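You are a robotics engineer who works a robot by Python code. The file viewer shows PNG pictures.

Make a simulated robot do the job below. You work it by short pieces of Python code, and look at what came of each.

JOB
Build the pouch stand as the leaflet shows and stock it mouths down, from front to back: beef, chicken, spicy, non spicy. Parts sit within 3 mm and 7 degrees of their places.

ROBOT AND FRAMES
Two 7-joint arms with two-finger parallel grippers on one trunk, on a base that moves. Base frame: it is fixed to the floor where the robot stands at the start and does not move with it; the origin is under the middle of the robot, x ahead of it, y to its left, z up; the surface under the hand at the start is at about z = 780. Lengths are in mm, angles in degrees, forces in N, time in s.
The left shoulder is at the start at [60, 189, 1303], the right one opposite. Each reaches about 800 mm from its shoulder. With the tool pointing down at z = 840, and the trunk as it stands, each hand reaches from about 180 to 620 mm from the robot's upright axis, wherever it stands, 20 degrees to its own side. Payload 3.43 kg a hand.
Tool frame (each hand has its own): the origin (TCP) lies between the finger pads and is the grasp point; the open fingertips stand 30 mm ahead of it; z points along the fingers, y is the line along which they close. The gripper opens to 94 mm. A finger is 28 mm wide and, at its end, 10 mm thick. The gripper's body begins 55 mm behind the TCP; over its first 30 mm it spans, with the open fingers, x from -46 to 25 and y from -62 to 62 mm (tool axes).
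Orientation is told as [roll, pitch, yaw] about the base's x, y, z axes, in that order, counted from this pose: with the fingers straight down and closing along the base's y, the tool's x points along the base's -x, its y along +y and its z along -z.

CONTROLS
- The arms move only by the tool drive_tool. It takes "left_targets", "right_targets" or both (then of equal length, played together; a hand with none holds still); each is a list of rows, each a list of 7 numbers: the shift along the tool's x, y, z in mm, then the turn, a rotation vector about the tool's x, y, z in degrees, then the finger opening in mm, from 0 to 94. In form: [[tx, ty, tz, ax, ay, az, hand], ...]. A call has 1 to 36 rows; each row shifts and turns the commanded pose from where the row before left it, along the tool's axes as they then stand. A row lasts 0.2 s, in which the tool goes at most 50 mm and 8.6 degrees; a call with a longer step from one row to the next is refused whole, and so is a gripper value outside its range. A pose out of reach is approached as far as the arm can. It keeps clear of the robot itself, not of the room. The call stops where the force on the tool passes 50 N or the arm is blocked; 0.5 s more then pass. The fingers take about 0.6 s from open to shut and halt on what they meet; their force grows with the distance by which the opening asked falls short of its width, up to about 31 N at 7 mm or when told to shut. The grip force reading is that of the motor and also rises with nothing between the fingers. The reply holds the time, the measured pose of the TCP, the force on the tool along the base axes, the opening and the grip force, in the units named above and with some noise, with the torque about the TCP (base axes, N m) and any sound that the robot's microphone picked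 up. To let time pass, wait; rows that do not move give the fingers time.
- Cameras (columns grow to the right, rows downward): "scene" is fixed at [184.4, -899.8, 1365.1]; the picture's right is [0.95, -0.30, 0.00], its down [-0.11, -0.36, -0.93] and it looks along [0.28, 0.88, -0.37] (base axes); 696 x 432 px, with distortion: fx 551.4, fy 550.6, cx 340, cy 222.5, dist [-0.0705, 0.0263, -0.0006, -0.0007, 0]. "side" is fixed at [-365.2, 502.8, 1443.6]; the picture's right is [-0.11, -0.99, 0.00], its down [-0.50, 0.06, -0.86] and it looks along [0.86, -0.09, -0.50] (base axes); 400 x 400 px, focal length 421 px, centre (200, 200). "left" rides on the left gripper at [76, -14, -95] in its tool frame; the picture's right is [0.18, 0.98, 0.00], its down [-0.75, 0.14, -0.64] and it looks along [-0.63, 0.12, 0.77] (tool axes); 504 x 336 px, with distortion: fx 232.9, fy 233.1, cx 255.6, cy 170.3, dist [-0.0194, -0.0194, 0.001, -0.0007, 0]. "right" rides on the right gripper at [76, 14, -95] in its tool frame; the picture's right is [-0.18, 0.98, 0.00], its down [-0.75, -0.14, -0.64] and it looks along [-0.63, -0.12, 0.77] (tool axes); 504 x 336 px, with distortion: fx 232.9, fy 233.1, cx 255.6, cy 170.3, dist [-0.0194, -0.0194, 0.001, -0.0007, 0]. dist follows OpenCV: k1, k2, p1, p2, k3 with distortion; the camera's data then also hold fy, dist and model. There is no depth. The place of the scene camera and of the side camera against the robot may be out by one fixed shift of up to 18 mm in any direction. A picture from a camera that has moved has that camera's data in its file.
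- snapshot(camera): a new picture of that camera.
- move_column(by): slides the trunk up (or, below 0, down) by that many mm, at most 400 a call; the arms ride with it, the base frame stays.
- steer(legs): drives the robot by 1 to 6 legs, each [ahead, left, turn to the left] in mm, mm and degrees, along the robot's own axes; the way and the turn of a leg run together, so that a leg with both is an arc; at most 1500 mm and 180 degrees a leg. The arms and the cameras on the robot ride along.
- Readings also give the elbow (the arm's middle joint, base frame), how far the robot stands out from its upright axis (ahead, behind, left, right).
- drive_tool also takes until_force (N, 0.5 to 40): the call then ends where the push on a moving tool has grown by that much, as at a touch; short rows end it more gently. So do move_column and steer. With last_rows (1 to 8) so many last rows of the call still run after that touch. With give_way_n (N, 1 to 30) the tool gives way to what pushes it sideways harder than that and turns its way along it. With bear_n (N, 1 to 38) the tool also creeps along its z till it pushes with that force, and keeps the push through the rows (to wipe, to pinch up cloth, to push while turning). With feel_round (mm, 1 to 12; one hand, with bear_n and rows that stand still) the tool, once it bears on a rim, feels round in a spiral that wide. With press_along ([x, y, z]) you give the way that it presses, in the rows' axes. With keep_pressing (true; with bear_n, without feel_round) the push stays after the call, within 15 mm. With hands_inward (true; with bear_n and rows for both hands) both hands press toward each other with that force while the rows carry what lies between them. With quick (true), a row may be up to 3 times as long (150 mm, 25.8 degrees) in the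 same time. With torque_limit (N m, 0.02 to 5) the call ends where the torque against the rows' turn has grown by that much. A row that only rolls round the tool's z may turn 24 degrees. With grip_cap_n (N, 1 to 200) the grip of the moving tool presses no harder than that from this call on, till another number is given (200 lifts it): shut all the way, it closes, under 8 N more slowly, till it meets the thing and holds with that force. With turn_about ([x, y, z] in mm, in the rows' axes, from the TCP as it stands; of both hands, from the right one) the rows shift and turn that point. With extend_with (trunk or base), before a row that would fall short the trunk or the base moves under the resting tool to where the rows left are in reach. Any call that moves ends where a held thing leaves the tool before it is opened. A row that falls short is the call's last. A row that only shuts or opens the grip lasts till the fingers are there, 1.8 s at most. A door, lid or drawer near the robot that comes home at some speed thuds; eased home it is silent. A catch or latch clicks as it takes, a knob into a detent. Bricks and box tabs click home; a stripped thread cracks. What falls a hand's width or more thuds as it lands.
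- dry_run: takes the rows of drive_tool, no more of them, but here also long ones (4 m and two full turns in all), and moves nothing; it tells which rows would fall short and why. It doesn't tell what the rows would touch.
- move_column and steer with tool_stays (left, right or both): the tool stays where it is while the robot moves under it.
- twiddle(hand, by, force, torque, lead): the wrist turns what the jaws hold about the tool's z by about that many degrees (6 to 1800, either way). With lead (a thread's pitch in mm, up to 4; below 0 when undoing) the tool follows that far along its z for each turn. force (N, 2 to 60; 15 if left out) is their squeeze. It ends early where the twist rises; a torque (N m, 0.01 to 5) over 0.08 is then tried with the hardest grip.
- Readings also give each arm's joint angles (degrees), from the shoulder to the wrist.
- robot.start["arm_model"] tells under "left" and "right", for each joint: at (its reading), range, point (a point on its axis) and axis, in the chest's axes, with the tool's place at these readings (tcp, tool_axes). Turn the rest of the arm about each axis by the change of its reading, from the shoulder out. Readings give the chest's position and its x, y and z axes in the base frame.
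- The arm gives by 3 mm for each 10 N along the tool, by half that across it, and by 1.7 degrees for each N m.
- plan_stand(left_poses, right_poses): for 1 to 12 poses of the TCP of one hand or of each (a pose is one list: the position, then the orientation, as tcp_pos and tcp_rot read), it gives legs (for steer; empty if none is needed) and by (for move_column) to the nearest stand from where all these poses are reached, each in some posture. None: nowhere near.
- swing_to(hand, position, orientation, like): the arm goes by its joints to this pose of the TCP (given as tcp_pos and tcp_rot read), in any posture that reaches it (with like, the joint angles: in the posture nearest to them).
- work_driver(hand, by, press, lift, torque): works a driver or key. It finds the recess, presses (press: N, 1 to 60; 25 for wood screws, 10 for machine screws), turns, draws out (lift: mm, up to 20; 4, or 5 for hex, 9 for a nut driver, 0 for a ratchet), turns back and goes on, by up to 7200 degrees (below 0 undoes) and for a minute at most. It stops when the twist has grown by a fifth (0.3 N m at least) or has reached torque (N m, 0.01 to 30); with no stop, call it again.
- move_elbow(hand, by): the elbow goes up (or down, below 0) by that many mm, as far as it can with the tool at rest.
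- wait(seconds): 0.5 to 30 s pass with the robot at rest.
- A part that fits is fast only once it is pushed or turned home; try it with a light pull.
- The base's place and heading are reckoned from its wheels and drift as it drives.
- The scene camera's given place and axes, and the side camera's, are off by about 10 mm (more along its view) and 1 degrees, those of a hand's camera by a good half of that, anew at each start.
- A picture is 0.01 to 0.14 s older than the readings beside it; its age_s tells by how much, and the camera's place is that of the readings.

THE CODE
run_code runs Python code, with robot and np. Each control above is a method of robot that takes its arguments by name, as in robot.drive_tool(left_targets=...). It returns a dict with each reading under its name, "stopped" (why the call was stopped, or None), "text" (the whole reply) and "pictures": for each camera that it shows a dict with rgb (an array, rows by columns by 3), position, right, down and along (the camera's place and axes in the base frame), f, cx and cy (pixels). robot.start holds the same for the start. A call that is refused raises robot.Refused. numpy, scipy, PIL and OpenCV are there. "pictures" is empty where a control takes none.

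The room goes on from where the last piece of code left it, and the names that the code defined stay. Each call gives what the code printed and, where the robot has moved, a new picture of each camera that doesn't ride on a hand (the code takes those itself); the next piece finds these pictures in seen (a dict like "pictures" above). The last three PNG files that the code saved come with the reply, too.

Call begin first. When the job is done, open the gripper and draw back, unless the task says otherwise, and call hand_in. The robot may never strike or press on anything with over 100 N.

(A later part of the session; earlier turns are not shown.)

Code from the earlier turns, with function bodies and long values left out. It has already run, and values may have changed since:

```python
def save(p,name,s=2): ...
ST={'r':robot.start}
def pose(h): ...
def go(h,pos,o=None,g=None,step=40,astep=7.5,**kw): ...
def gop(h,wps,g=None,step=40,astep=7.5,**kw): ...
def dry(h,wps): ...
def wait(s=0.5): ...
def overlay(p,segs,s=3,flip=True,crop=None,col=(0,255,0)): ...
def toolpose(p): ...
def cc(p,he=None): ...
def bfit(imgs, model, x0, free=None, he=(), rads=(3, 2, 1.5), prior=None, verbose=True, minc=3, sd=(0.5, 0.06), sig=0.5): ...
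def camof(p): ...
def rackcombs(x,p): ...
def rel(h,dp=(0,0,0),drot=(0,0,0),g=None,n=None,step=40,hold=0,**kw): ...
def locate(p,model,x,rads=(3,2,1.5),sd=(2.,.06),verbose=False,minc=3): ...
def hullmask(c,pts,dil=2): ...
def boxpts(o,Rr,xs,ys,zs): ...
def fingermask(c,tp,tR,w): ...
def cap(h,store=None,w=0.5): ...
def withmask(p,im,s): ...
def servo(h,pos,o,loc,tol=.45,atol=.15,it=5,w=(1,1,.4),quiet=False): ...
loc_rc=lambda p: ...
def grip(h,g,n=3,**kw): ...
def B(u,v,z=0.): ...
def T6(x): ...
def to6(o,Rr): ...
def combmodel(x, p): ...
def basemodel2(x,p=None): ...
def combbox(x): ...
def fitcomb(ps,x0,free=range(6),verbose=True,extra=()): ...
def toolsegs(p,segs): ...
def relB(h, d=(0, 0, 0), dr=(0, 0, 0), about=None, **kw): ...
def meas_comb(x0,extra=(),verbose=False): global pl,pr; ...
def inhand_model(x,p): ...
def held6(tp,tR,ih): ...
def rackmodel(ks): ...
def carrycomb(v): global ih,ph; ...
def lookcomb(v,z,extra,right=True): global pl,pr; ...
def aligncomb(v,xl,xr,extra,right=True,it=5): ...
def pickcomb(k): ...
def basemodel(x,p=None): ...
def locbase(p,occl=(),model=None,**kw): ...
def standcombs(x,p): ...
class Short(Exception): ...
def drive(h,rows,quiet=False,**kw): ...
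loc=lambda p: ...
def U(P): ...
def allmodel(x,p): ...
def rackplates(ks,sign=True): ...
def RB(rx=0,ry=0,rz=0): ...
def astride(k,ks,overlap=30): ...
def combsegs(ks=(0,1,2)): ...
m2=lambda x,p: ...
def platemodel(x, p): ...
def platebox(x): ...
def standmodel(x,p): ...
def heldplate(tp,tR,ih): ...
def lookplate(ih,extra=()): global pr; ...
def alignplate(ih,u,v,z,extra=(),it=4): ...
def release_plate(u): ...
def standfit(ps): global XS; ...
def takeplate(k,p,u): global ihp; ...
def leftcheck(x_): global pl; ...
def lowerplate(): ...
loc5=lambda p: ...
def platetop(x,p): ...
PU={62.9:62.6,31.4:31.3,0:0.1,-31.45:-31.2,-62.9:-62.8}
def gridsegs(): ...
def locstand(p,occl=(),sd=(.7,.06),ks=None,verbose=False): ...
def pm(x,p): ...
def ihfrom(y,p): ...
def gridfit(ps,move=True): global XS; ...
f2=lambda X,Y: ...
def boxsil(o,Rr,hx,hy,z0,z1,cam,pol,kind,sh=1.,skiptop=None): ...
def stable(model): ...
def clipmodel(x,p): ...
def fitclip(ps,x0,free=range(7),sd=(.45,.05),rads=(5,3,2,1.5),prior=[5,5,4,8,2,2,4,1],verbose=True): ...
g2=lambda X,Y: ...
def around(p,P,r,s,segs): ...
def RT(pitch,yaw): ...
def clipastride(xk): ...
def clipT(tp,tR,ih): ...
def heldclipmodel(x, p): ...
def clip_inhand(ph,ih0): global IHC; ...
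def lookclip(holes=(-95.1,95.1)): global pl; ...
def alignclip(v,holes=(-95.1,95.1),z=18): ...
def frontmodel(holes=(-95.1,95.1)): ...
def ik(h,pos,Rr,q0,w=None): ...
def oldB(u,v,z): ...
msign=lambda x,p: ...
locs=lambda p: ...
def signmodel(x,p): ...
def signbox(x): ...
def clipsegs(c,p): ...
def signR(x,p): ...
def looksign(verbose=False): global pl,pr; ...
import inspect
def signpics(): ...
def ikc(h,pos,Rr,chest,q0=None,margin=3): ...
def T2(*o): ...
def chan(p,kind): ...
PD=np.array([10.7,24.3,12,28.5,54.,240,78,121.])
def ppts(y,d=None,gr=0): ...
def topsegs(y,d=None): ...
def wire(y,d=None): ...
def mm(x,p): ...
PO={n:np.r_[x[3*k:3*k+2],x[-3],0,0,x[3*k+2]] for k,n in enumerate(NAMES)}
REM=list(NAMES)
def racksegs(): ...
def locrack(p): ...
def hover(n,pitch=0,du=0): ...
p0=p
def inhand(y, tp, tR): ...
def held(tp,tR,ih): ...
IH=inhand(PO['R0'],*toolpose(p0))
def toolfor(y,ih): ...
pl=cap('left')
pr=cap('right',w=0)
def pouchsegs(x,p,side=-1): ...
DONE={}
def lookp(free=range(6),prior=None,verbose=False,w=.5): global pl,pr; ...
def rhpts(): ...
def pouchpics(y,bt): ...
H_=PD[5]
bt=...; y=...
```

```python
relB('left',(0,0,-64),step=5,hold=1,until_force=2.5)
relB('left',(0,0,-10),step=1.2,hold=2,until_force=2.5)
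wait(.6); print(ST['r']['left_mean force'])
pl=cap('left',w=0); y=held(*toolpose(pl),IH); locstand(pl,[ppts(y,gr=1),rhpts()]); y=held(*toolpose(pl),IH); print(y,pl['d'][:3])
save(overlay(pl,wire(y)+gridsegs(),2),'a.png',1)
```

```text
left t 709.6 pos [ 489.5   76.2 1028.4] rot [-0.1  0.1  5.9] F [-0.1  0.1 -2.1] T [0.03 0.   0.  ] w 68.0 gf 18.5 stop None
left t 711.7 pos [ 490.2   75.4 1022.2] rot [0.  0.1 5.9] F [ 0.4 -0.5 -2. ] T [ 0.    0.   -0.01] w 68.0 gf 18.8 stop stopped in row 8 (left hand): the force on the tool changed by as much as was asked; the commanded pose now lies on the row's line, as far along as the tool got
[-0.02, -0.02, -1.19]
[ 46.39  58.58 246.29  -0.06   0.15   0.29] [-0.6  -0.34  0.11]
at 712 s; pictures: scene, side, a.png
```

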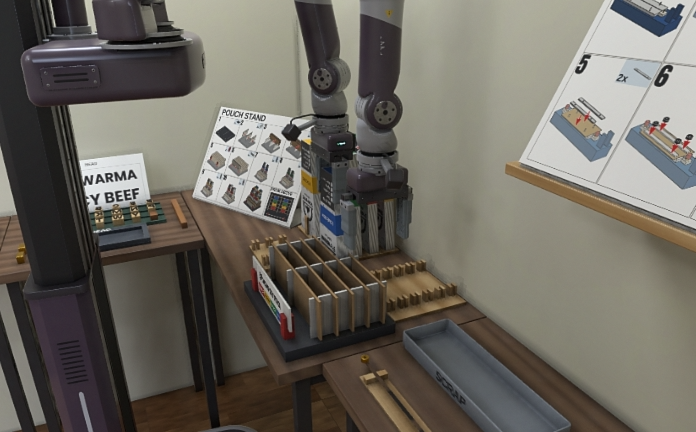

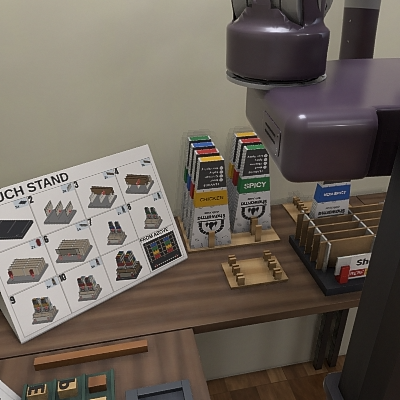

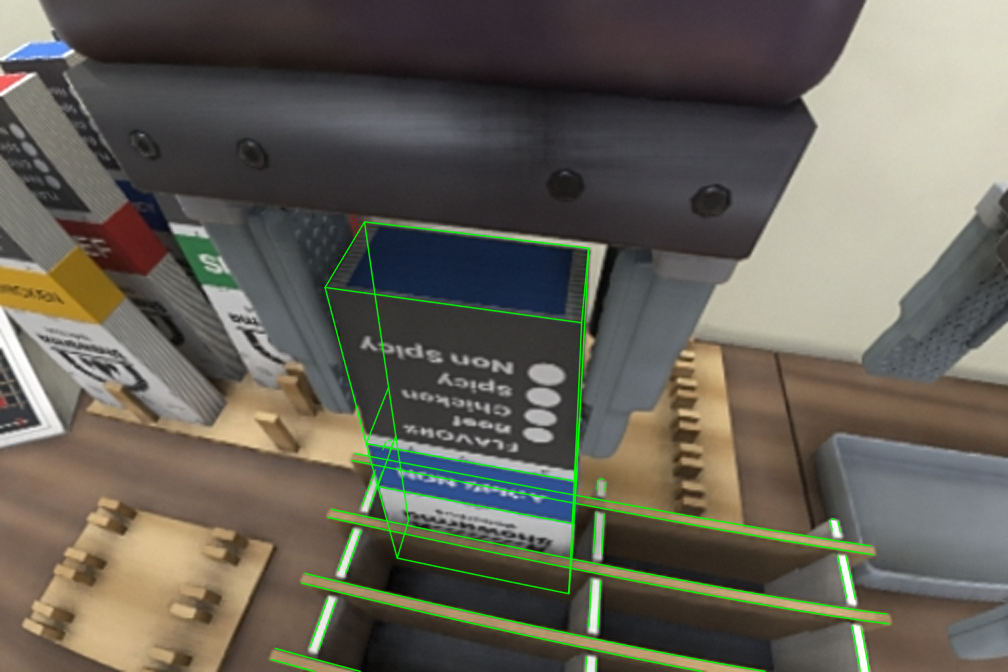

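```python
def release(key,y):
    drive('left',[[0,0,0,0,0,0,g] for g in (69,72,76,82,88,94,94)])
    relB('left',(0,0,75),step=12,hold=1)
    p=cap('left'); locstand(p,[ppts(y,gr=1.5),rhpts()]+[ppts(z,gr=1.5) for z in DONE.values()])
    yy=bfit([p],lambda x,p:topsegs(x),y[:6],free=[0,1,2,5],prior=[2,2,.5,1,1,1],sd=(.01,.001),rads=(4,3,2),minc=8,verbose=False)
    print('placed',key,yy,p['d'][:3]); DONE[key]=np.r_[yy[:3],0,0,yy[5]]; return p
def approach(n,pitch=0,du=0):
    global p0
    G,Rr=hover(n,pitch,du); up=np.array([0,0,1.]); P=U(pose('left')[0]); zt=max(P[2],300); g=U(G)
    gop('left',[(B(P[0],P[1],zt),None),(B(g[0],g[1],zt),Rr),(G+up*66,Rr)],g=94)
    p,e,er=servo('left',G+up*66,Rr,locrack,tol=1.,atol=.45,it=2)
    go('left',G,Rr,step=5,until_force=3)
    p0,e,er=servo('left',G,Rr,locrack,tol=.55,atol=.3,it=4)
    save(overlay(p0,racksegs()+wire(PO[n]),2),'b.png',1); print(ST['r']['left_joint angles'])
p=release('blueL',y); save(overlay(p,wire(DONE['blueL'])+gridsegs(),2),'a.png',1)
approach('L2')
```

```text
left t 714.3 pos [ 490.6   75.5 1021.8] rot [ 0.  -0.2  6. ] F [-0.6 -0.1 -1.2] T [ 0.    0.02 -0.02] w 93.9 gf 0.2 stop None
left t 716.1 pos [ 489.5   75.7 1099.4] rot [ 0.  -0.3  6. ] F [ 0.5 -0.8 -0.2] T [0.03 0.01 0.03] w 93.9 gf 0.1 stop None
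placed blueL [ 46.41  58.33 246.59  -0.06   0.15   0.05] [-0.36 -0.07 -0.01]
left t 719.5 pos [ 611.2  379.9 1072.5] rot [ 0.2 -0.1  5.5] F [-1.4  0.2 -1.3] T [-0.04  0.    0.03] w 93.9 gf 0.1 stop None
   d [-0.51  0.24  0.16]
  err [1.44 0.51 1.24] [-0.09  0.02  0.17]
   d [-1.04 -0.55  0.61]
  err [-0.29 -0.61 -0.18] [-0.11  0.05  0.17]
left t 724.5 pos [ 612.2  379.5 1010.2] rot [0.  0.1 6. ] F [ 0.6 -0.4 -0.3] T [0.03 0.01 0.  ] w 93.9 gf 0.1 stop None
   d [-0.83 -0.21 -0.36]
  err [ 0.53  0.68 -1.09] [-0.08 -0.14 -0.36]
   d [-0.56 -0.38  0.26]
  err [0.29 0.07 0.07] [0.1  0.25 0.14]
[5.8, 75.4, 0.0, 86.4, 0.5, 17.7, -0.4]
at 726 s; pictures: scene, side, a.png, b.png
```

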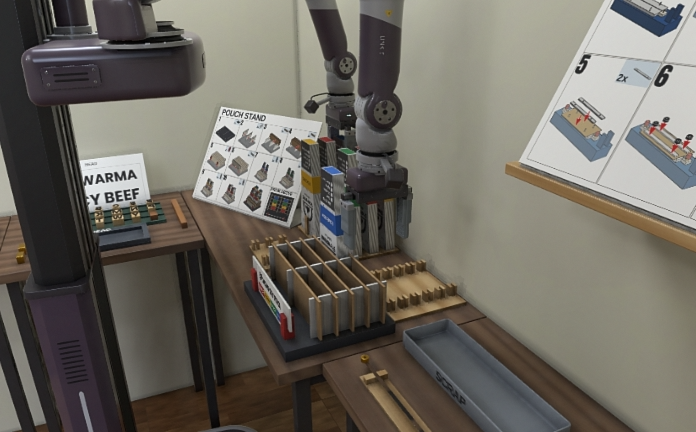

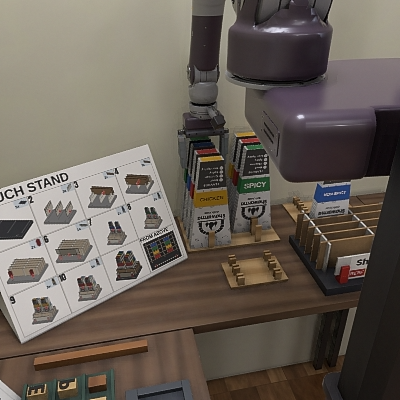

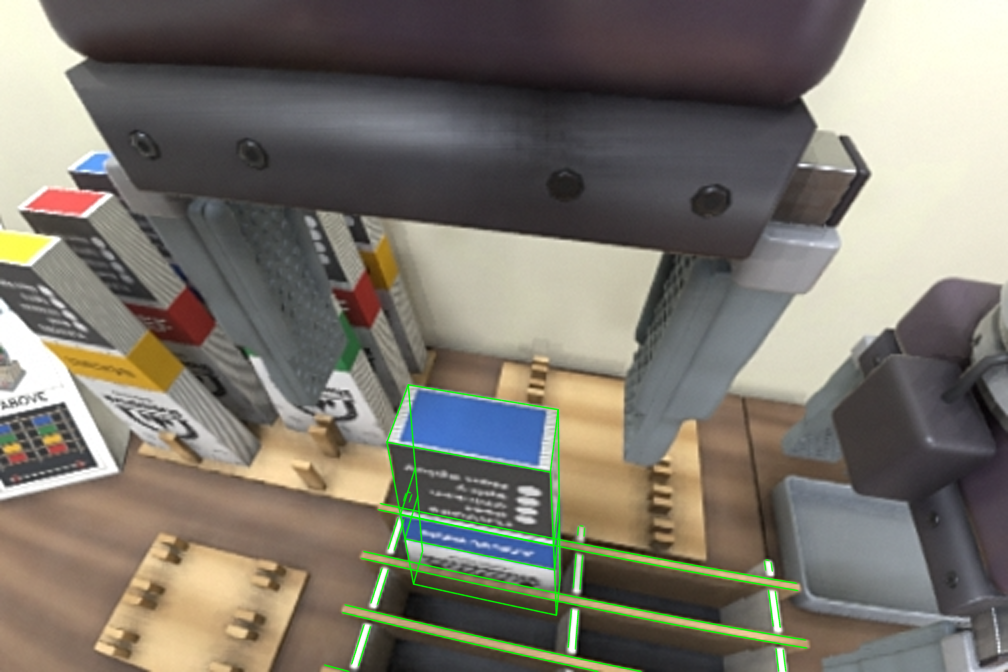

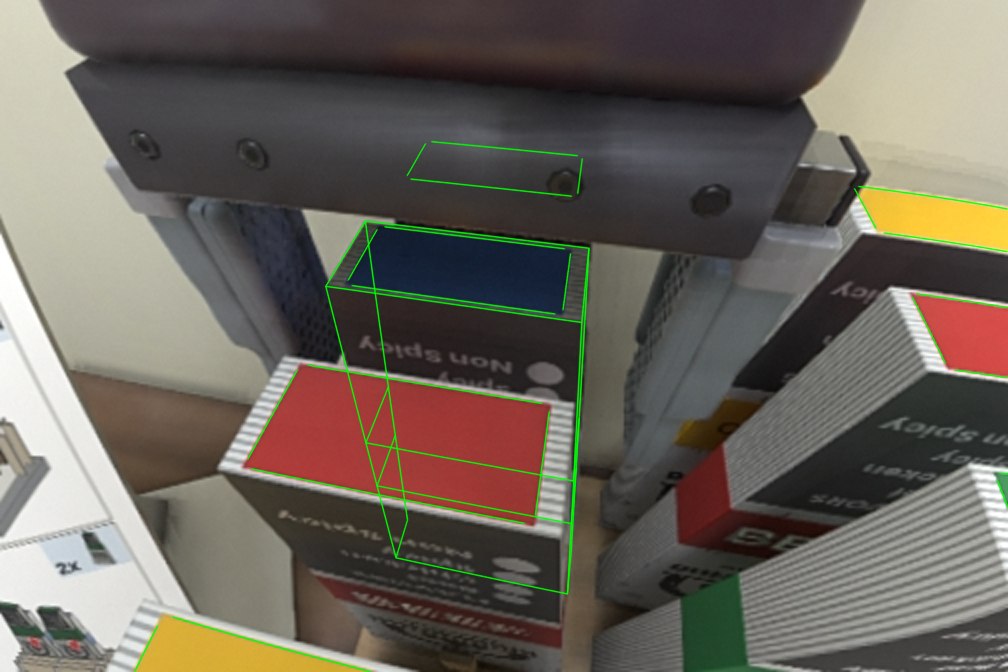

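```python
def take(n):
    global IH
    drive('left',[[0,0,0,0,0,0,g] for g in (86,80,76)])
    grip('left',0,3,grip_cap_n=22); assert 62<ST['r']['left_gripper_width']<74
    IH=inhand(PO[n],*toolpose(p0)); REM.remove(n)
    r=relB('left',(0,0,60),step=5,hold=1,until_force=7); assert not ST['r']['stopped']
    p=cap('left'); print(ST['r']['left_mean force']); return p
go('right',B(58,-228,190),RB(0,0,90))
p=take('L2')
save(overlay(p,wire(held(*toolpose(p),IH)),2),'a.png',1)
def W_(u,v,zb): return toolfor([u,v,H_+zb,0,0,0],IH)
wp=[W_(200,348.4,150),W_(200,348.4,252),W_(105,223,252),W_(105,223,110),W_(100,-59,110),W_(46,-59,110)]
_=dry('left',wp)
```

```text
right t 727.3 pos [ 531.4 -209.   989.4] rot [-0.1 -0.1 96. ] F [-0.2 -0.1 -0.3] T [-0.04 -0.02  0.  ] w 93.9 gf 0.0 stop None
left t 728.3 pos [ 613.1  378.8 1008.3] rot [ 0.  -0.1  5.4] F [-0.7  0.9  0.1] T [ 0.02  0.03 -0.03] w 76.2 gf 0.1 stop None
left t 729.5 pos [ 613.2  378.8 1008.5] rot [-0.1 -0.2  5.4] F [ 0.4  0.9 -0.3] T [-0.02  0.01 -0.04] w 68.4 gf 18.3 stop None
left t 732.3 pos [ 610.4  379.1 1068.2] rot [-0.1 -0.2  5.4] F [-0.1  0.2 -2. ] T [-0.02 -0.01  0.  ] w 68.4 gf 18.7 stop None
[0.23, 0.13, -2.36]
every row is in reach
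at 733 s; pictures: scene, side, a.png
```

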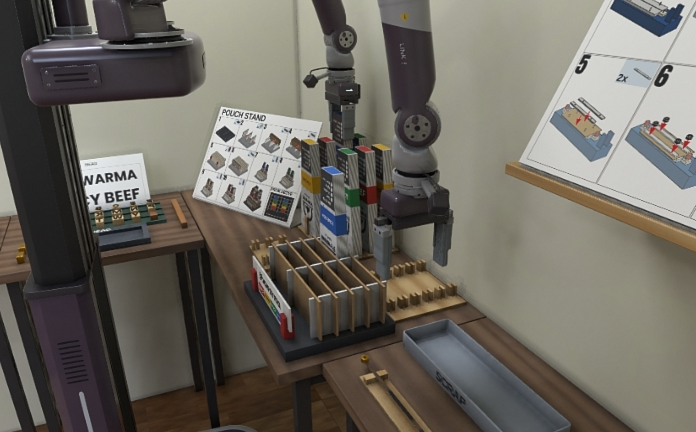

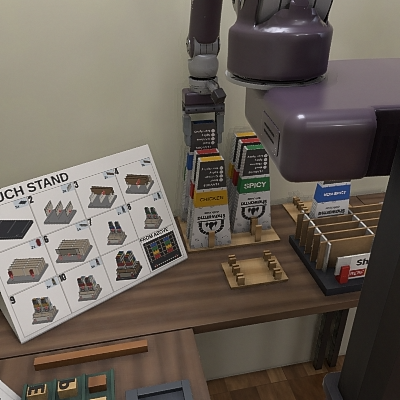

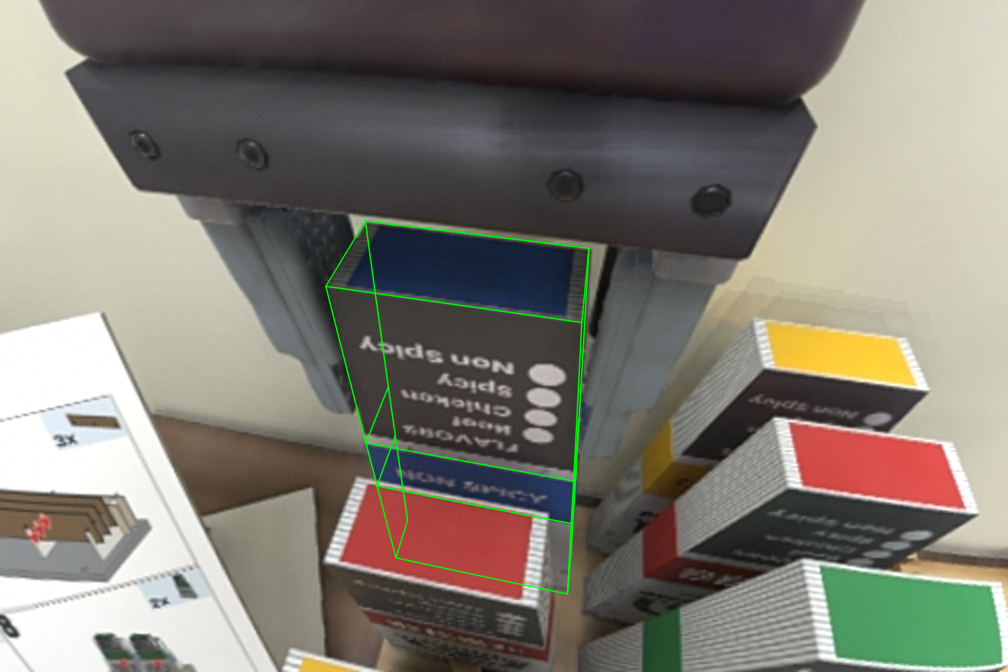

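```python
gop('left',wp[:2],step=15)
p=cap('left'); y=held(*toolpose(p),IH); print(y,y[2]-H_,ST['r']['left_mean force'],ST['r']['left_joint angles'])
save(overlay(p,wire(y)+racksegs(),2),'a.png',1)
```

```text
left t 736.2 pos [ 613.2  380.8 1276.7] rot [ 0.  -0.1  5.9] F [-0.3 -0.8 -1.9] T [0.   0.02 0.05] w 68.4 gf 18.9 stop None
[201.25 348.93 499.02   0.1    0.15   0.08] 252.52361183105893 [-0.33, -0.05, -2.12] [5.9, 40.0, -6.2, 101.3, 0.1, 44.6, 0.3]
at 737 s; pictures: scene, side, a.png
```

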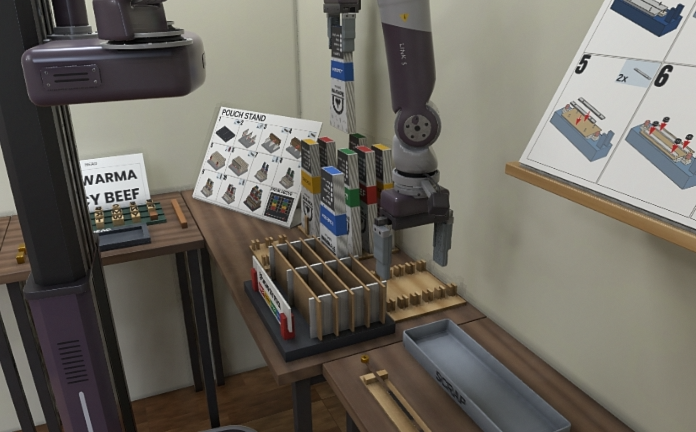

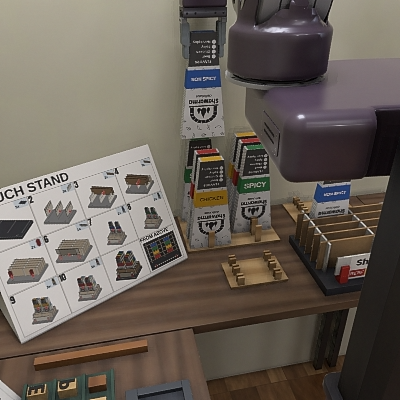

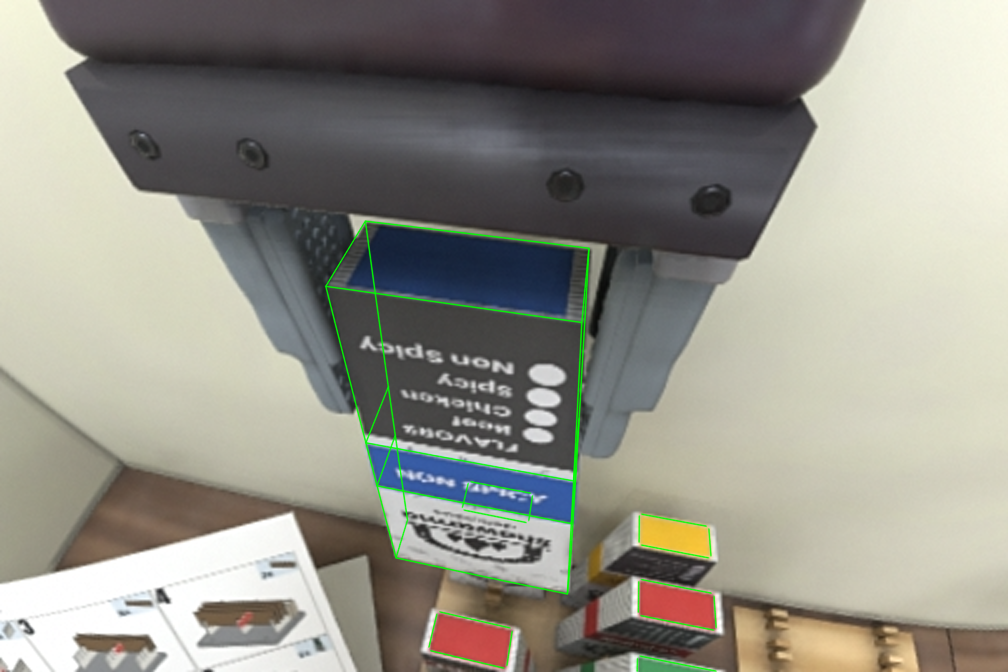

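```python
gop('left',wp[2:4],step=22); gop('left',wp[4:],step=22)
def align(cu,cv,it=4):
    global y,bt
    for i in range(it+1):
        y,bt=lookp(); e=np.array([cu-bt[0],cv-bt[1],86-bt[2]]); er=-y[3:6]
        if abs(e[0])<.6 and abs(e[1])<.7 and abs(e[2])<2.5 and np.abs(er).max()<.45: return True
        if i==it: return False
        assert np.abs(e[:2]).max()<7
        k=1 if i==0 else .75
        er=np.where(np.abs(er)>.3,er*.8,0)
        relB('left',e*k,dr=er,about=B(*bt),step=5,hold=1,until_force=2.5); assert not ST['r']['stopped']
ok=align(46.2,-58.9); print(ok); pouchpics(y,bt)
```

```text
left t 740.3 pos [ 531.6  241.8 1133. ] rot [-0.4 -0.3  5.8] F [-0.6 -0.5 -3. ] T [-0.02  0.    0.01] w 68.4 gf 18.2 stop None
left t 744.6 pos [ 500.3  -41.2 1135. ] rot [-0.3 -0.5  5.8] F [-0.1 -0.7 -2.4] T [0.01 0.01 0.02] w 68.4 gf 18.4 stop None
  top [ 44.1  -59.25 358.67   0.1   -0.61   0.09] bottom [ 46.72 -58.8  112.18] (by hand [ 46.23 -58.81 111.4 ] ) d [ 0.28  0.74 -0.45] [-0.14 -0.15 -0.13]
left t 746.7 pos [ 501.6  -41.1 1107. ] rot [0.1 0.1 5.8] F [ 0.4  0.8 -2.3] T [ 0.01  0.01 -0.03] w 68.4 gf 18.3 stop None
  top [ 45.79 -59.1  331.89   0.35  -0.1    0.12] bottom [ 46.21 -57.61  85.4 ] (by hand [ 45.69 -57.48  84.55] ) d [-0.18  0.19  0.31] [-0.13 -0.15 -0.13]
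left t 747.8 pos [ 503.4  -41.1 1108.3] rot [-0.4  0.2  5.8] F [-0.3 -0.5 -2.3] T [0.   0.01 0.01] w 68.4 gf 18.3 stop None
  top [ 46.64 -58.98 332.31   0.01   0.15   0.11] bottom [ 45.98 -58.93  85.81] (by hand [ 45.43 -58.96  84.98] ) d [-0.26  0.11 -0.1 ] [-0.12 -0.16 -0.1 ]
True
at 748 s; pictures: scene, side, a.png
```

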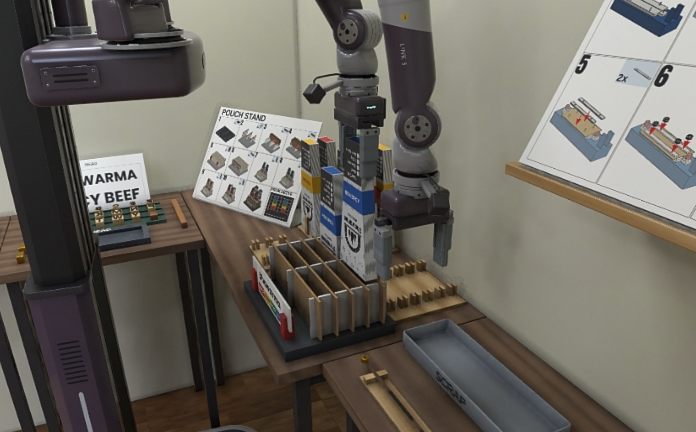

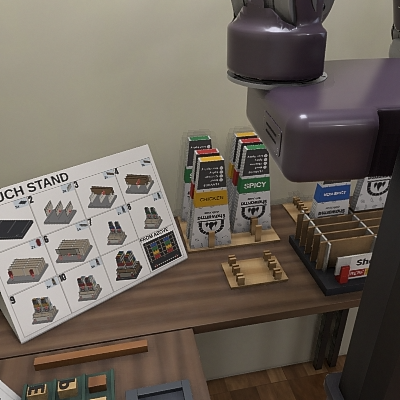

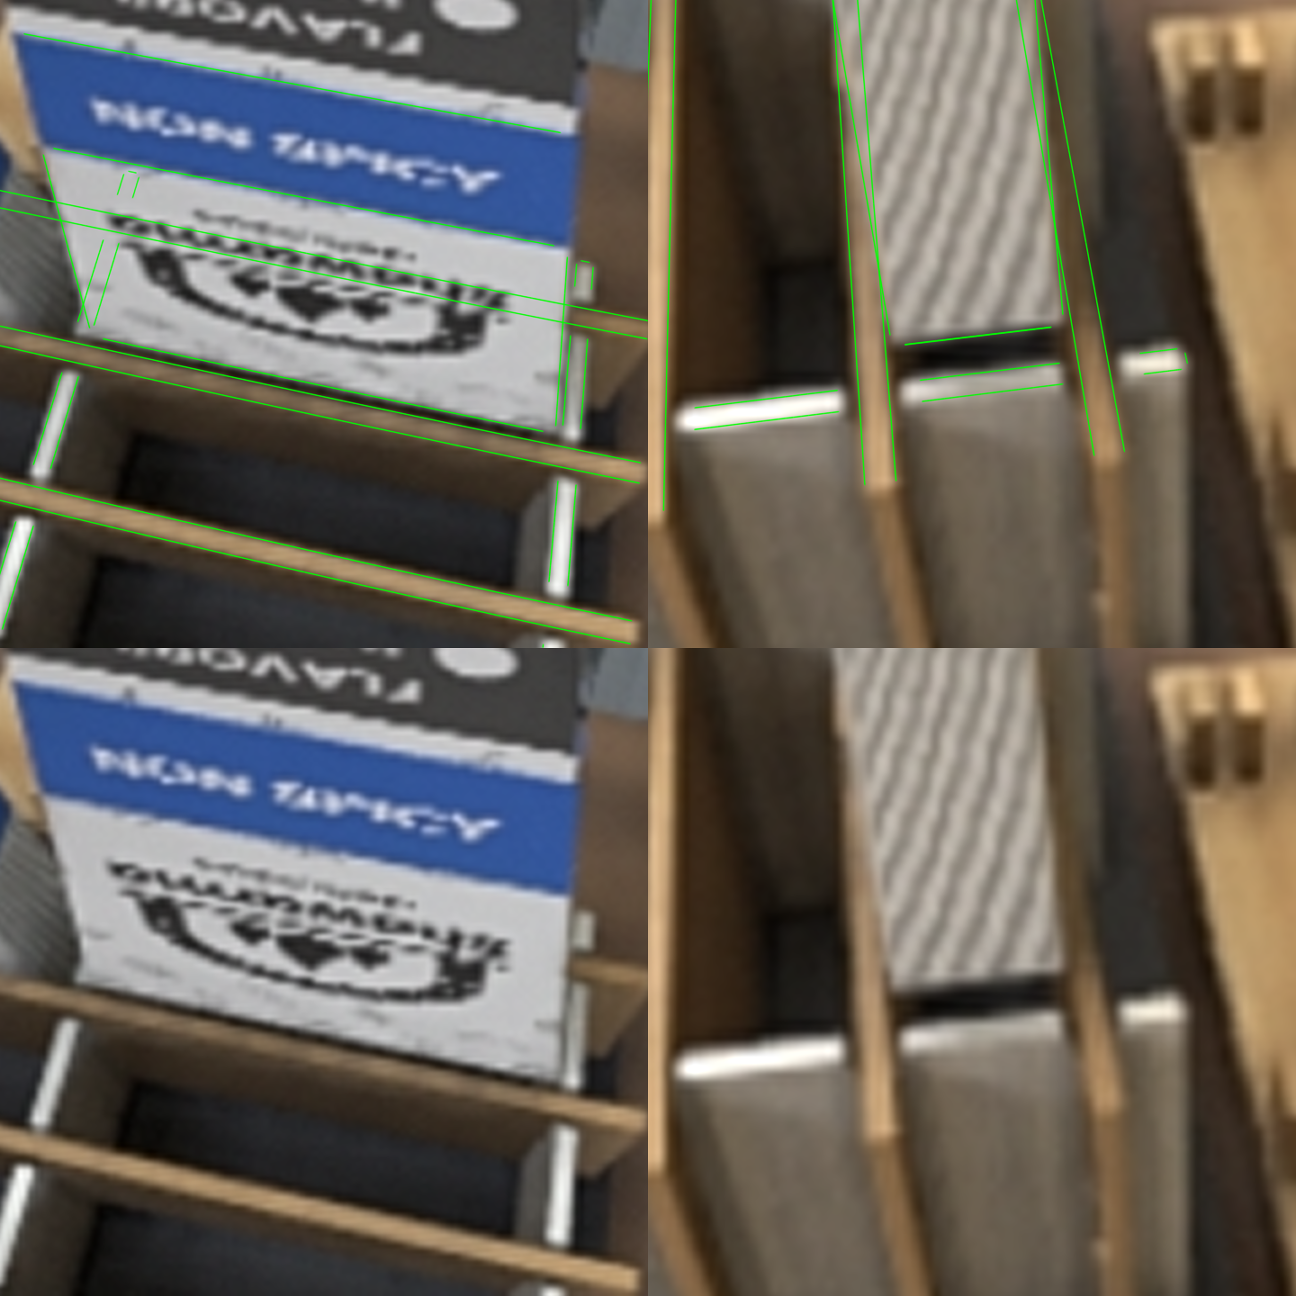

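```python
def topfit():
    global pl
    pl=cap('left'); y=held(*toolpose(pl),IH); locstand(pl,[ppts(y,gr=1),rhpts()]+[ppts(z,gr=1.5) for z in DONE.values()]); y=held(*toolpose(pl),IH)
    print('  top',y,pl['d'][:3],'F',ST['r']['left_mean force']); return y
def insert():
    global y
    relB('left',(0,0,-16),step=2,hold=1,until_force=2)
    if ST['r']['stopped']: y=topfit(); return False
    relB('left',(0,0,-63),step=5,hold=1,until_force=2.5)
    if ST['r']['stopped']: y=topfit(); return False
    relB('left',(0,0,-12),step=1.2,hold=2,until_force=2.5)
    y=topfit(); return abs(y[2]-H_)<1.5
ok=insert(); print(ok)
if ok:
    p=release('blueR',y); save(overlay(p,wire(DONE['blueR'])+gridsegs(),2),'a.png',1)
    approach('R1')
```

```text
left t 750.3 pos [ 501.9  -41.6 1094.1] rot [-0.3  0.3  5.9] F [ 0.6  0.3 -2.4] T [-0.01 -0.03 -0.01] w 68.4 gf 18.3 stop None
left t 753.3 pos [ 501.8  -40.1 1029.8] rot [-0.3  0.3  5.9] F [ 0.  -0.8 -2.9] T [ 0.   -0.02  0.02] w 68.4 gf 18.5 stop None
left t 755.6 pos [ 502.5  -41.9 1022.3] rot [-0.3  0.3  5.9] F [-0.6 -0.6 -1.9] T [0.04 0.   0.03] w 68.4 gf 18.8 stop stopped in row 9 (left hand): the force on the tool changed by as much as was asked; the commanded pose now lies on the row's line, as far along as the tool got
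  top [ 47.37 -58.69 245.76  -0.19   0.52   0.05] [ 0.2   0.03 -0.06] F [0.56, 0.16, -2.15]
True
left t 758.4 pos [ 502.   -42.  1021.9] rot [0.  0.3 6. ] F [-0.3  0.5  0. ] T [ 0.02  0.05 -0.04] w 93.6 gf 0.1 stop None
left t 760.2 pos [ 501.6  -41.  1097.9] rot [-0.1  0.3  6. ] F [-0.1 -0.1  0.6] T [-0.02  0.02 -0.01] w 93.6 gf 0.0 stop None
placed blueR [ 45.53 -59.53 245.8   -0.19   0.52   0.01] [ 0.35 -0.3  -0.38]
left t 763.2 pos [ 581.4  250.1 1072. ] rot [-0.2 -0.1  5.5] F [-0.1 -0.8  0.5] T [0.03 0.03 0.01] w 93.6 gf 0.2 stop None
   d [-0.72  0.26  0.07]
  err [-0.15 -0.48  2.69] [0.22 0.23 0.18]
   d [ 0.3   0.49 -0.1 ]
  err [ 0.09  0.4  -0.38] [0.23 0.22 0.19]
left t 767.8 pos [ 581.6  250.7 1009.5] rot [-0.1  0.2  5.6] F [-0.2  0.5 -0.8] T [ 0.03 -0.01 -0.01] w 93.6 gf 0.1 stop None
   d [-0.41  0.15  0.01]
  err [ 0.18 -0.31 -1.28] [ 0.14 -0.15 -0.04]
[-11.9, 66.3, 14.9, 83.9, 0.5, 14.9, 17.5]
at 768 s; pictures: scene, side, a.png, b.png
```

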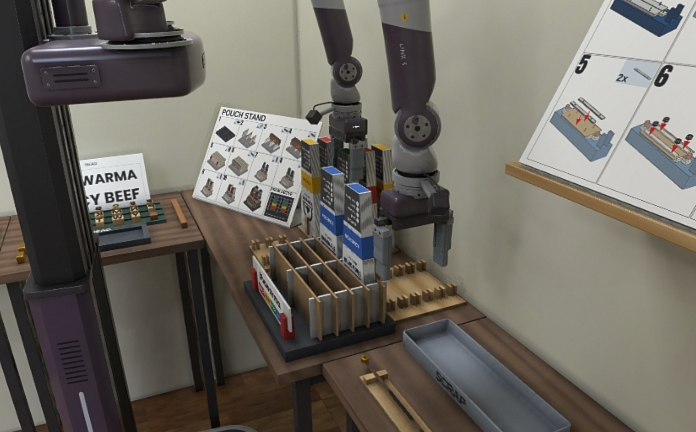

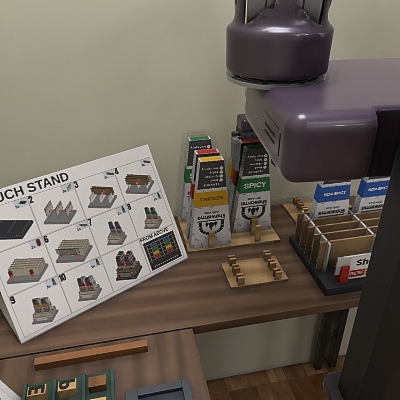

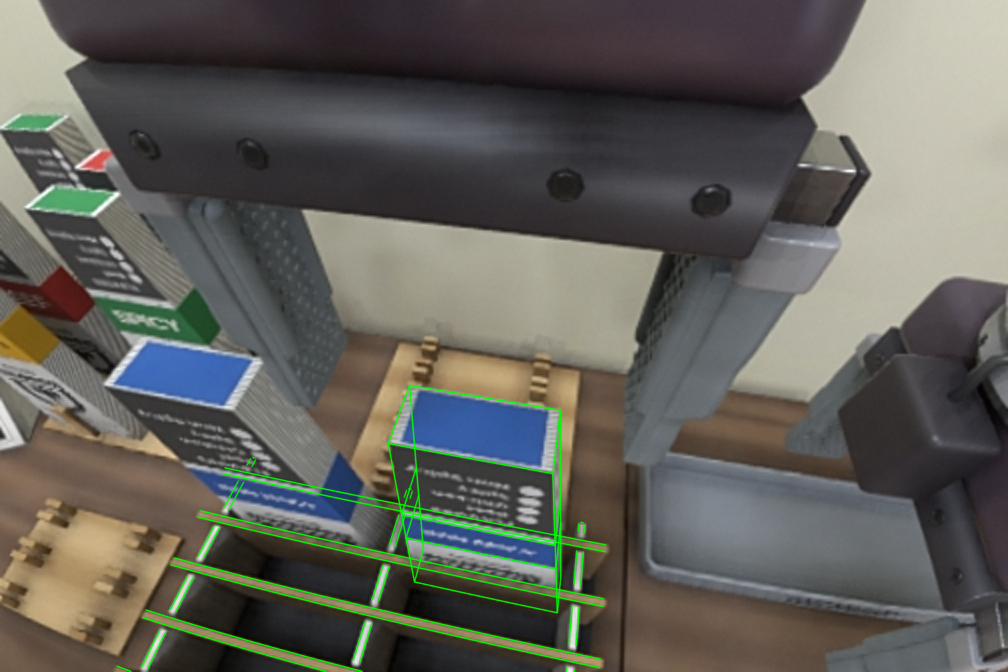

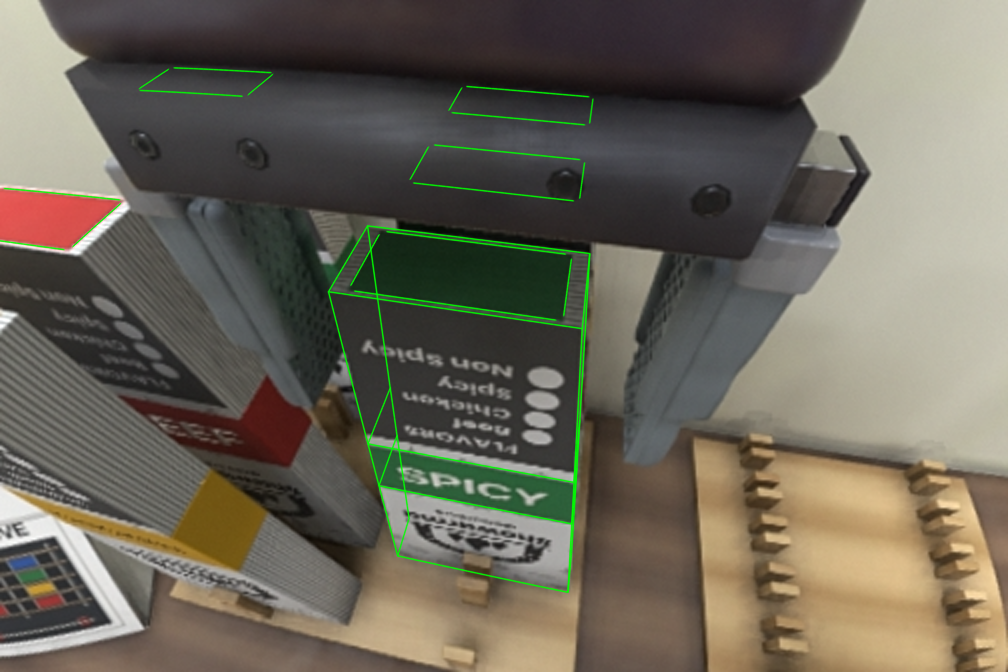

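```python
CU={'green':15.15,'yellow':-15.8,'red':-46.9}
go('right',B(25,-178,235),RB(0,0,90))
p=take('R1')
wp=[W_(155,223,110),W_(-15,223,110),W_(-15,58.5,110),W_(15,58.5,110)]
_=dry('left',wp)
gop('left',wp,step=22)
ok=align(CU['green'],58.4); print(ok); pouchpics(y,bt)
save(overlay(pl,gridsegs()+wire(y[:6]),2),'b.png',1)
```

```text
right t 769.2 pos [ 492.4 -162.8 1038. ] rot [-0.2  0.1 96.1] F [ 0.6  0.5 -0.3] T [-0.02  0.03 -0.01] w 93.9 gf 0.1 stop None
left t 770.2 pos [ 580.4  249.  1009.8] rot [0.  0.4 5.7] F [-0.9 -0.4 -0.5] T [ 0.02 -0.01  0.  ] w 76.0 gf 0.1 stop None
left t 771.4 pos [ 580.8  249.4 1009.4] rot [0.  0.3 5.8] F [-0.9 -1.1  0.4] T [-0.05 -0.01  0.  ] w 67.9 gf 18.0 stop None
left t 774.4 pos [ 581.3  249.6 1069.7] rot [0.1 0.3 5.7] F [ 0.2  0.8 -2.1] T [ 0.   -0.04 -0.01] w 67.9 gf 18.4 stop None
[0.06, 0.05, -2.4]
every row is in reach
left t 779.6 pos [ 458.3   73.1 1133.8] rot [-0.2  0.1  5.8] F [ 0.3  0.1 -2. ] T [-0.01  0.04  0.  ] w 67.9 gf 18.3 stop None
  top [ 13.93  59.17 356.87  -0.37  -0.32  -0.17] bottom [ 15.32  57.55 110.38] (by hand [ 14.88  58.6  109.18] ) d [-0.25  0.25  0.35] [-0.68 -0.83 -0.59]
left t 781.4 pos [ 459.8   71.9 1110.9] rot [-0.1  0.2  5.8] F [-0.4  0.5 -1.3] T [-0.01  0.01  0.  ] w 67.9 gf 18.9 stop None
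  top [ 16.09  58.01 333.12  -0.2   -0.18  -0.09] bottom [16.87 57.16 86.63] (by hand [16.37 58.03 85.82] ) d [-0.43 -0.52 -0.72] [-0.58 -0.77 -0.58]
left t 782.5 pos [ 457.4   73.  1110. ] rot [-0.1  0.2  5.8] F [-0.1  0.1 -1.5] T [-0.02 -0.03 -0.03] w 67.9 gf 18.5 stop None
  top [ 14.51  58.67 332.49  -0.12  -0.25  -0.11] bottom [15.6  58.14 85.99] (by hand [15.07 59.09 84.92] ) d [ 0.93 -0.14 -0.25] [-0.52 -0.77 -0.6 ]
True
at 783 s; pictures: scene, side, a.png, b.png
```

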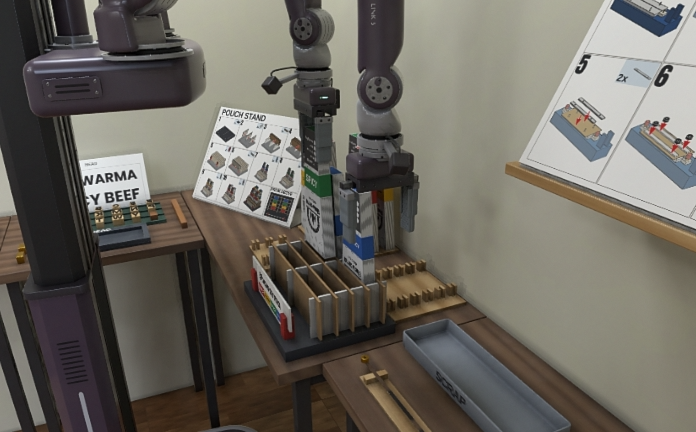

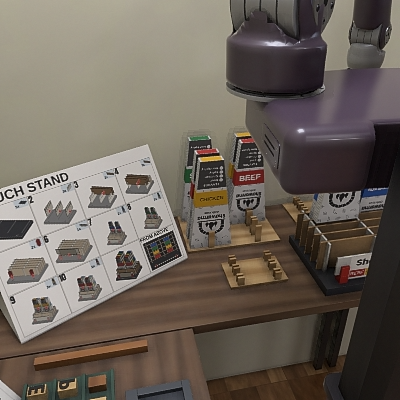

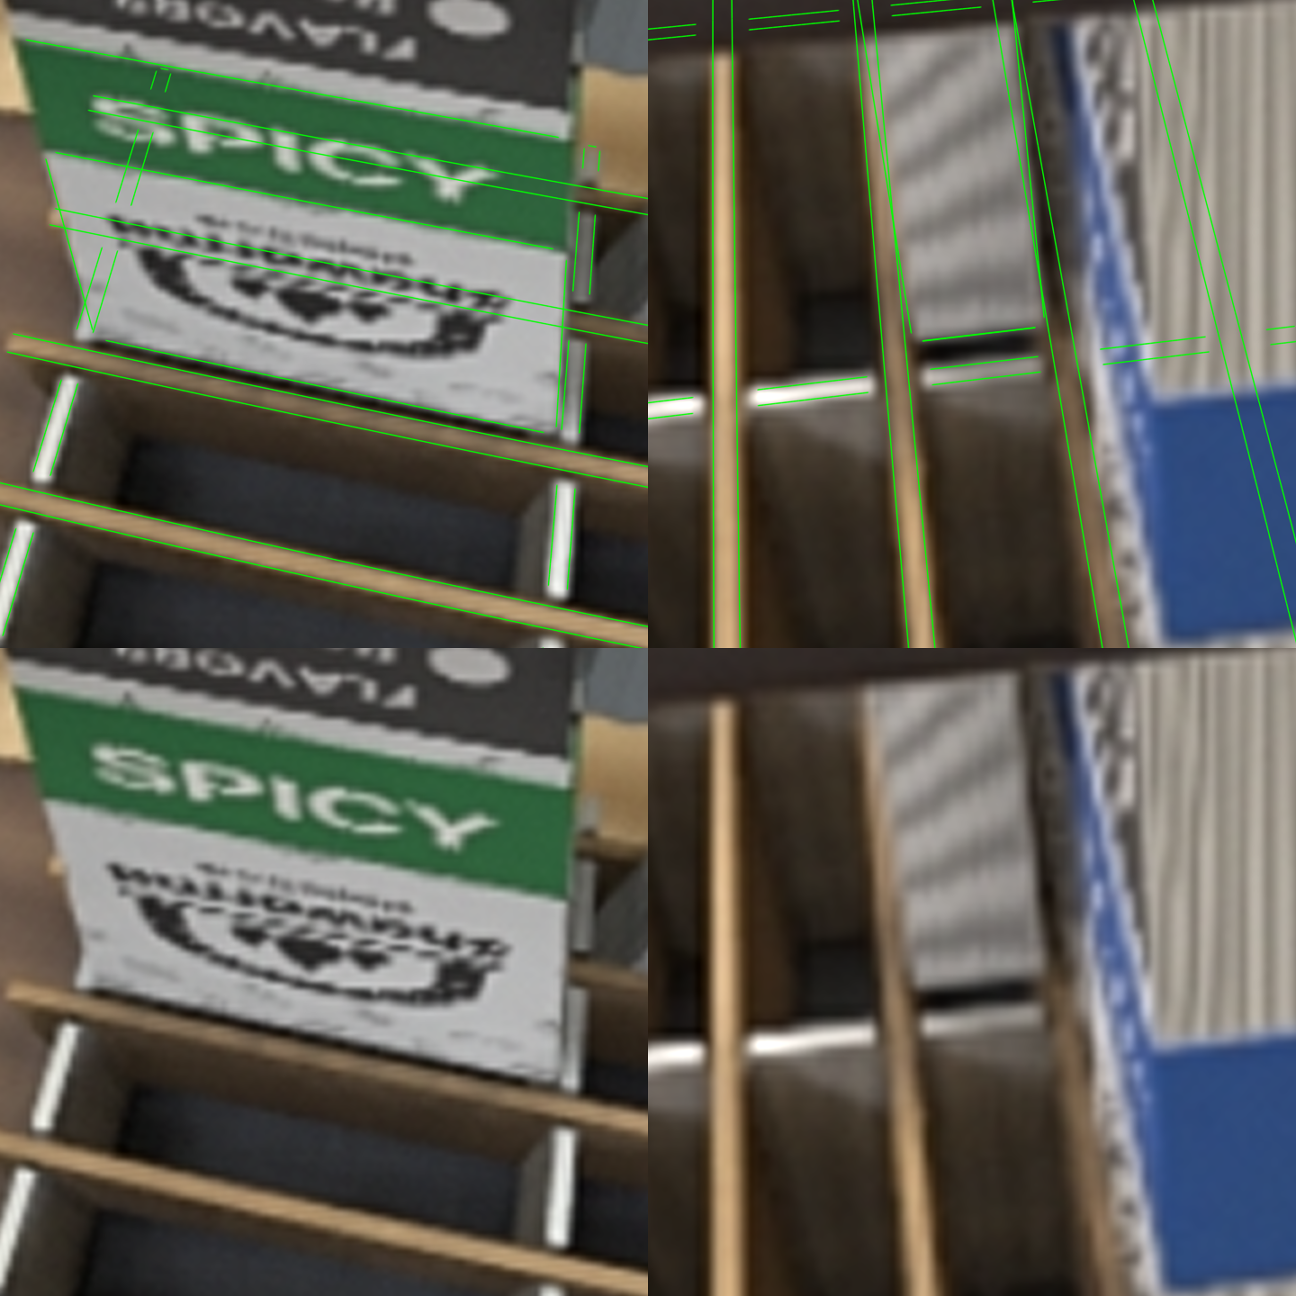

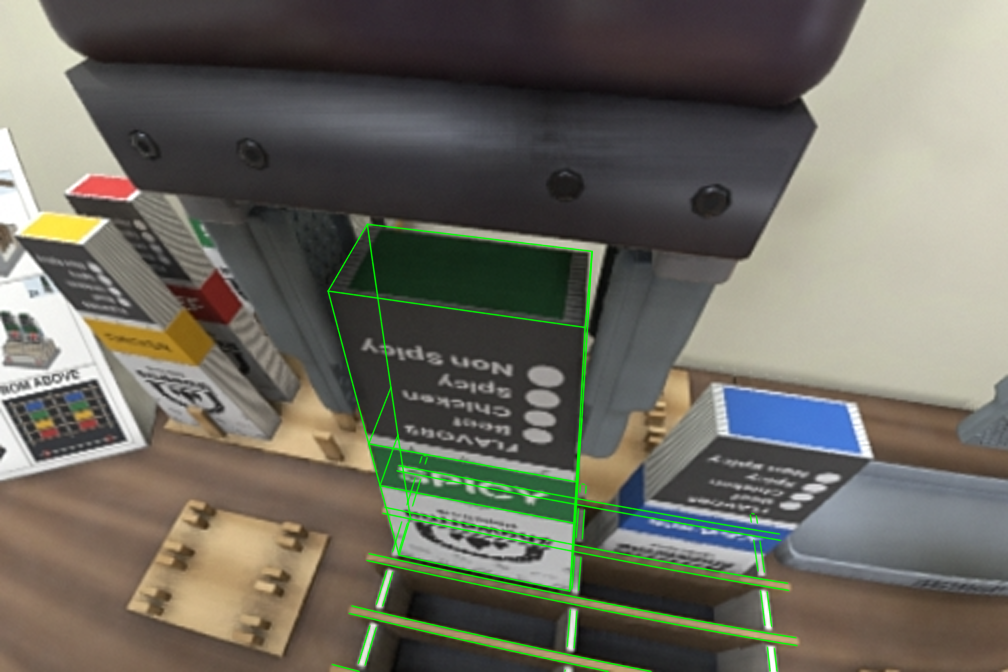

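```python
ok=insert(); print(ok)
if ok:
    p=release('greenL',y); save(overlay(p,wire(DONE['greenL'])+wire(DONE['blueL'])[:4]+gridsegs(),2),'a.png',1)
print(ST['r']['chest position'],ST['r']['left_joint angles'])
G,Rr=hover('L3',-16,-3)
for cz in (1415,1350,1290):
    print(cz,ikc('left',G,Rr,(120,149,cz),q0=[5,66,5,86,0,15,0]))
```

```text
left t 785.0 pos [ 458.1   72.1 1093.1] rot [0.  0.2 5.8] F [-0.3  1.  -3.2] T [-0.04  0.04 -0.01] w 67.9 gf 18.5 stop None
left t 788.2 pos [ 457.7   72.9 1031.2] rot [0.  0.2 5.8] F [-0.4  0.6 -1.4] T [ 0.03 -0.04 -0.02] w 67.9 gf 18.8 stop None
left t 790.3 pos [ 458.    71.8 1024.5] rot [0.  0.2 5.8] F [-0.1  0.1 -2.1] T [-0.01  0.01  0.02] w 67.9 gf 18.4 stop stopped in row 8 (left hand): the force on the tool changed by as much as was asked; the commanded pose now lies on the row's line, as far along as the tool got
  top [ 14.3   58.65 246.17   0.17   0.04  -0.23] [-0.36  0.5  -0.32] F [-0.12, 0.36, -1.99]
True
left t 792.8 pos [ 458.    71.5 1024.6] rot [0.1 0.2 5.8] F [-0.7  0.4  1.2] T [ 0.   -0.01 -0.01] w 93.9 gf 0.0 stop None
left t 794.9 pos [ 457.2   73.1 1100.1] rot [0.1 0.2 5.8] F [-0.3  0.4  0.3] T [-0.03 -0.02 -0.02] w 93.9 gf 0.1 stop None
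placed greenL [ 14.53  58.77 246.05   0.17   0.04  -0.11] [-0.57 -0.08 -1.09]
[118.9, 149.1, 1398.8] [-43.3, 47.0, 14.8, 101.0, -0.2, 17.4, 49.6]
1415 (array([ 6., 74.,  4., 87., -6., -1.,  6.]), np.float64(0.0))
1350 (array([ 6., 61.,  8., 92.,  2.,  3., -2.]), np.float64(0.0))
1290 (array([ 6., 53.,  6., 98.,  1.,  7., -1.]), np.float64(0.0))
at 795 s; pictures: scene, side, a.png
```

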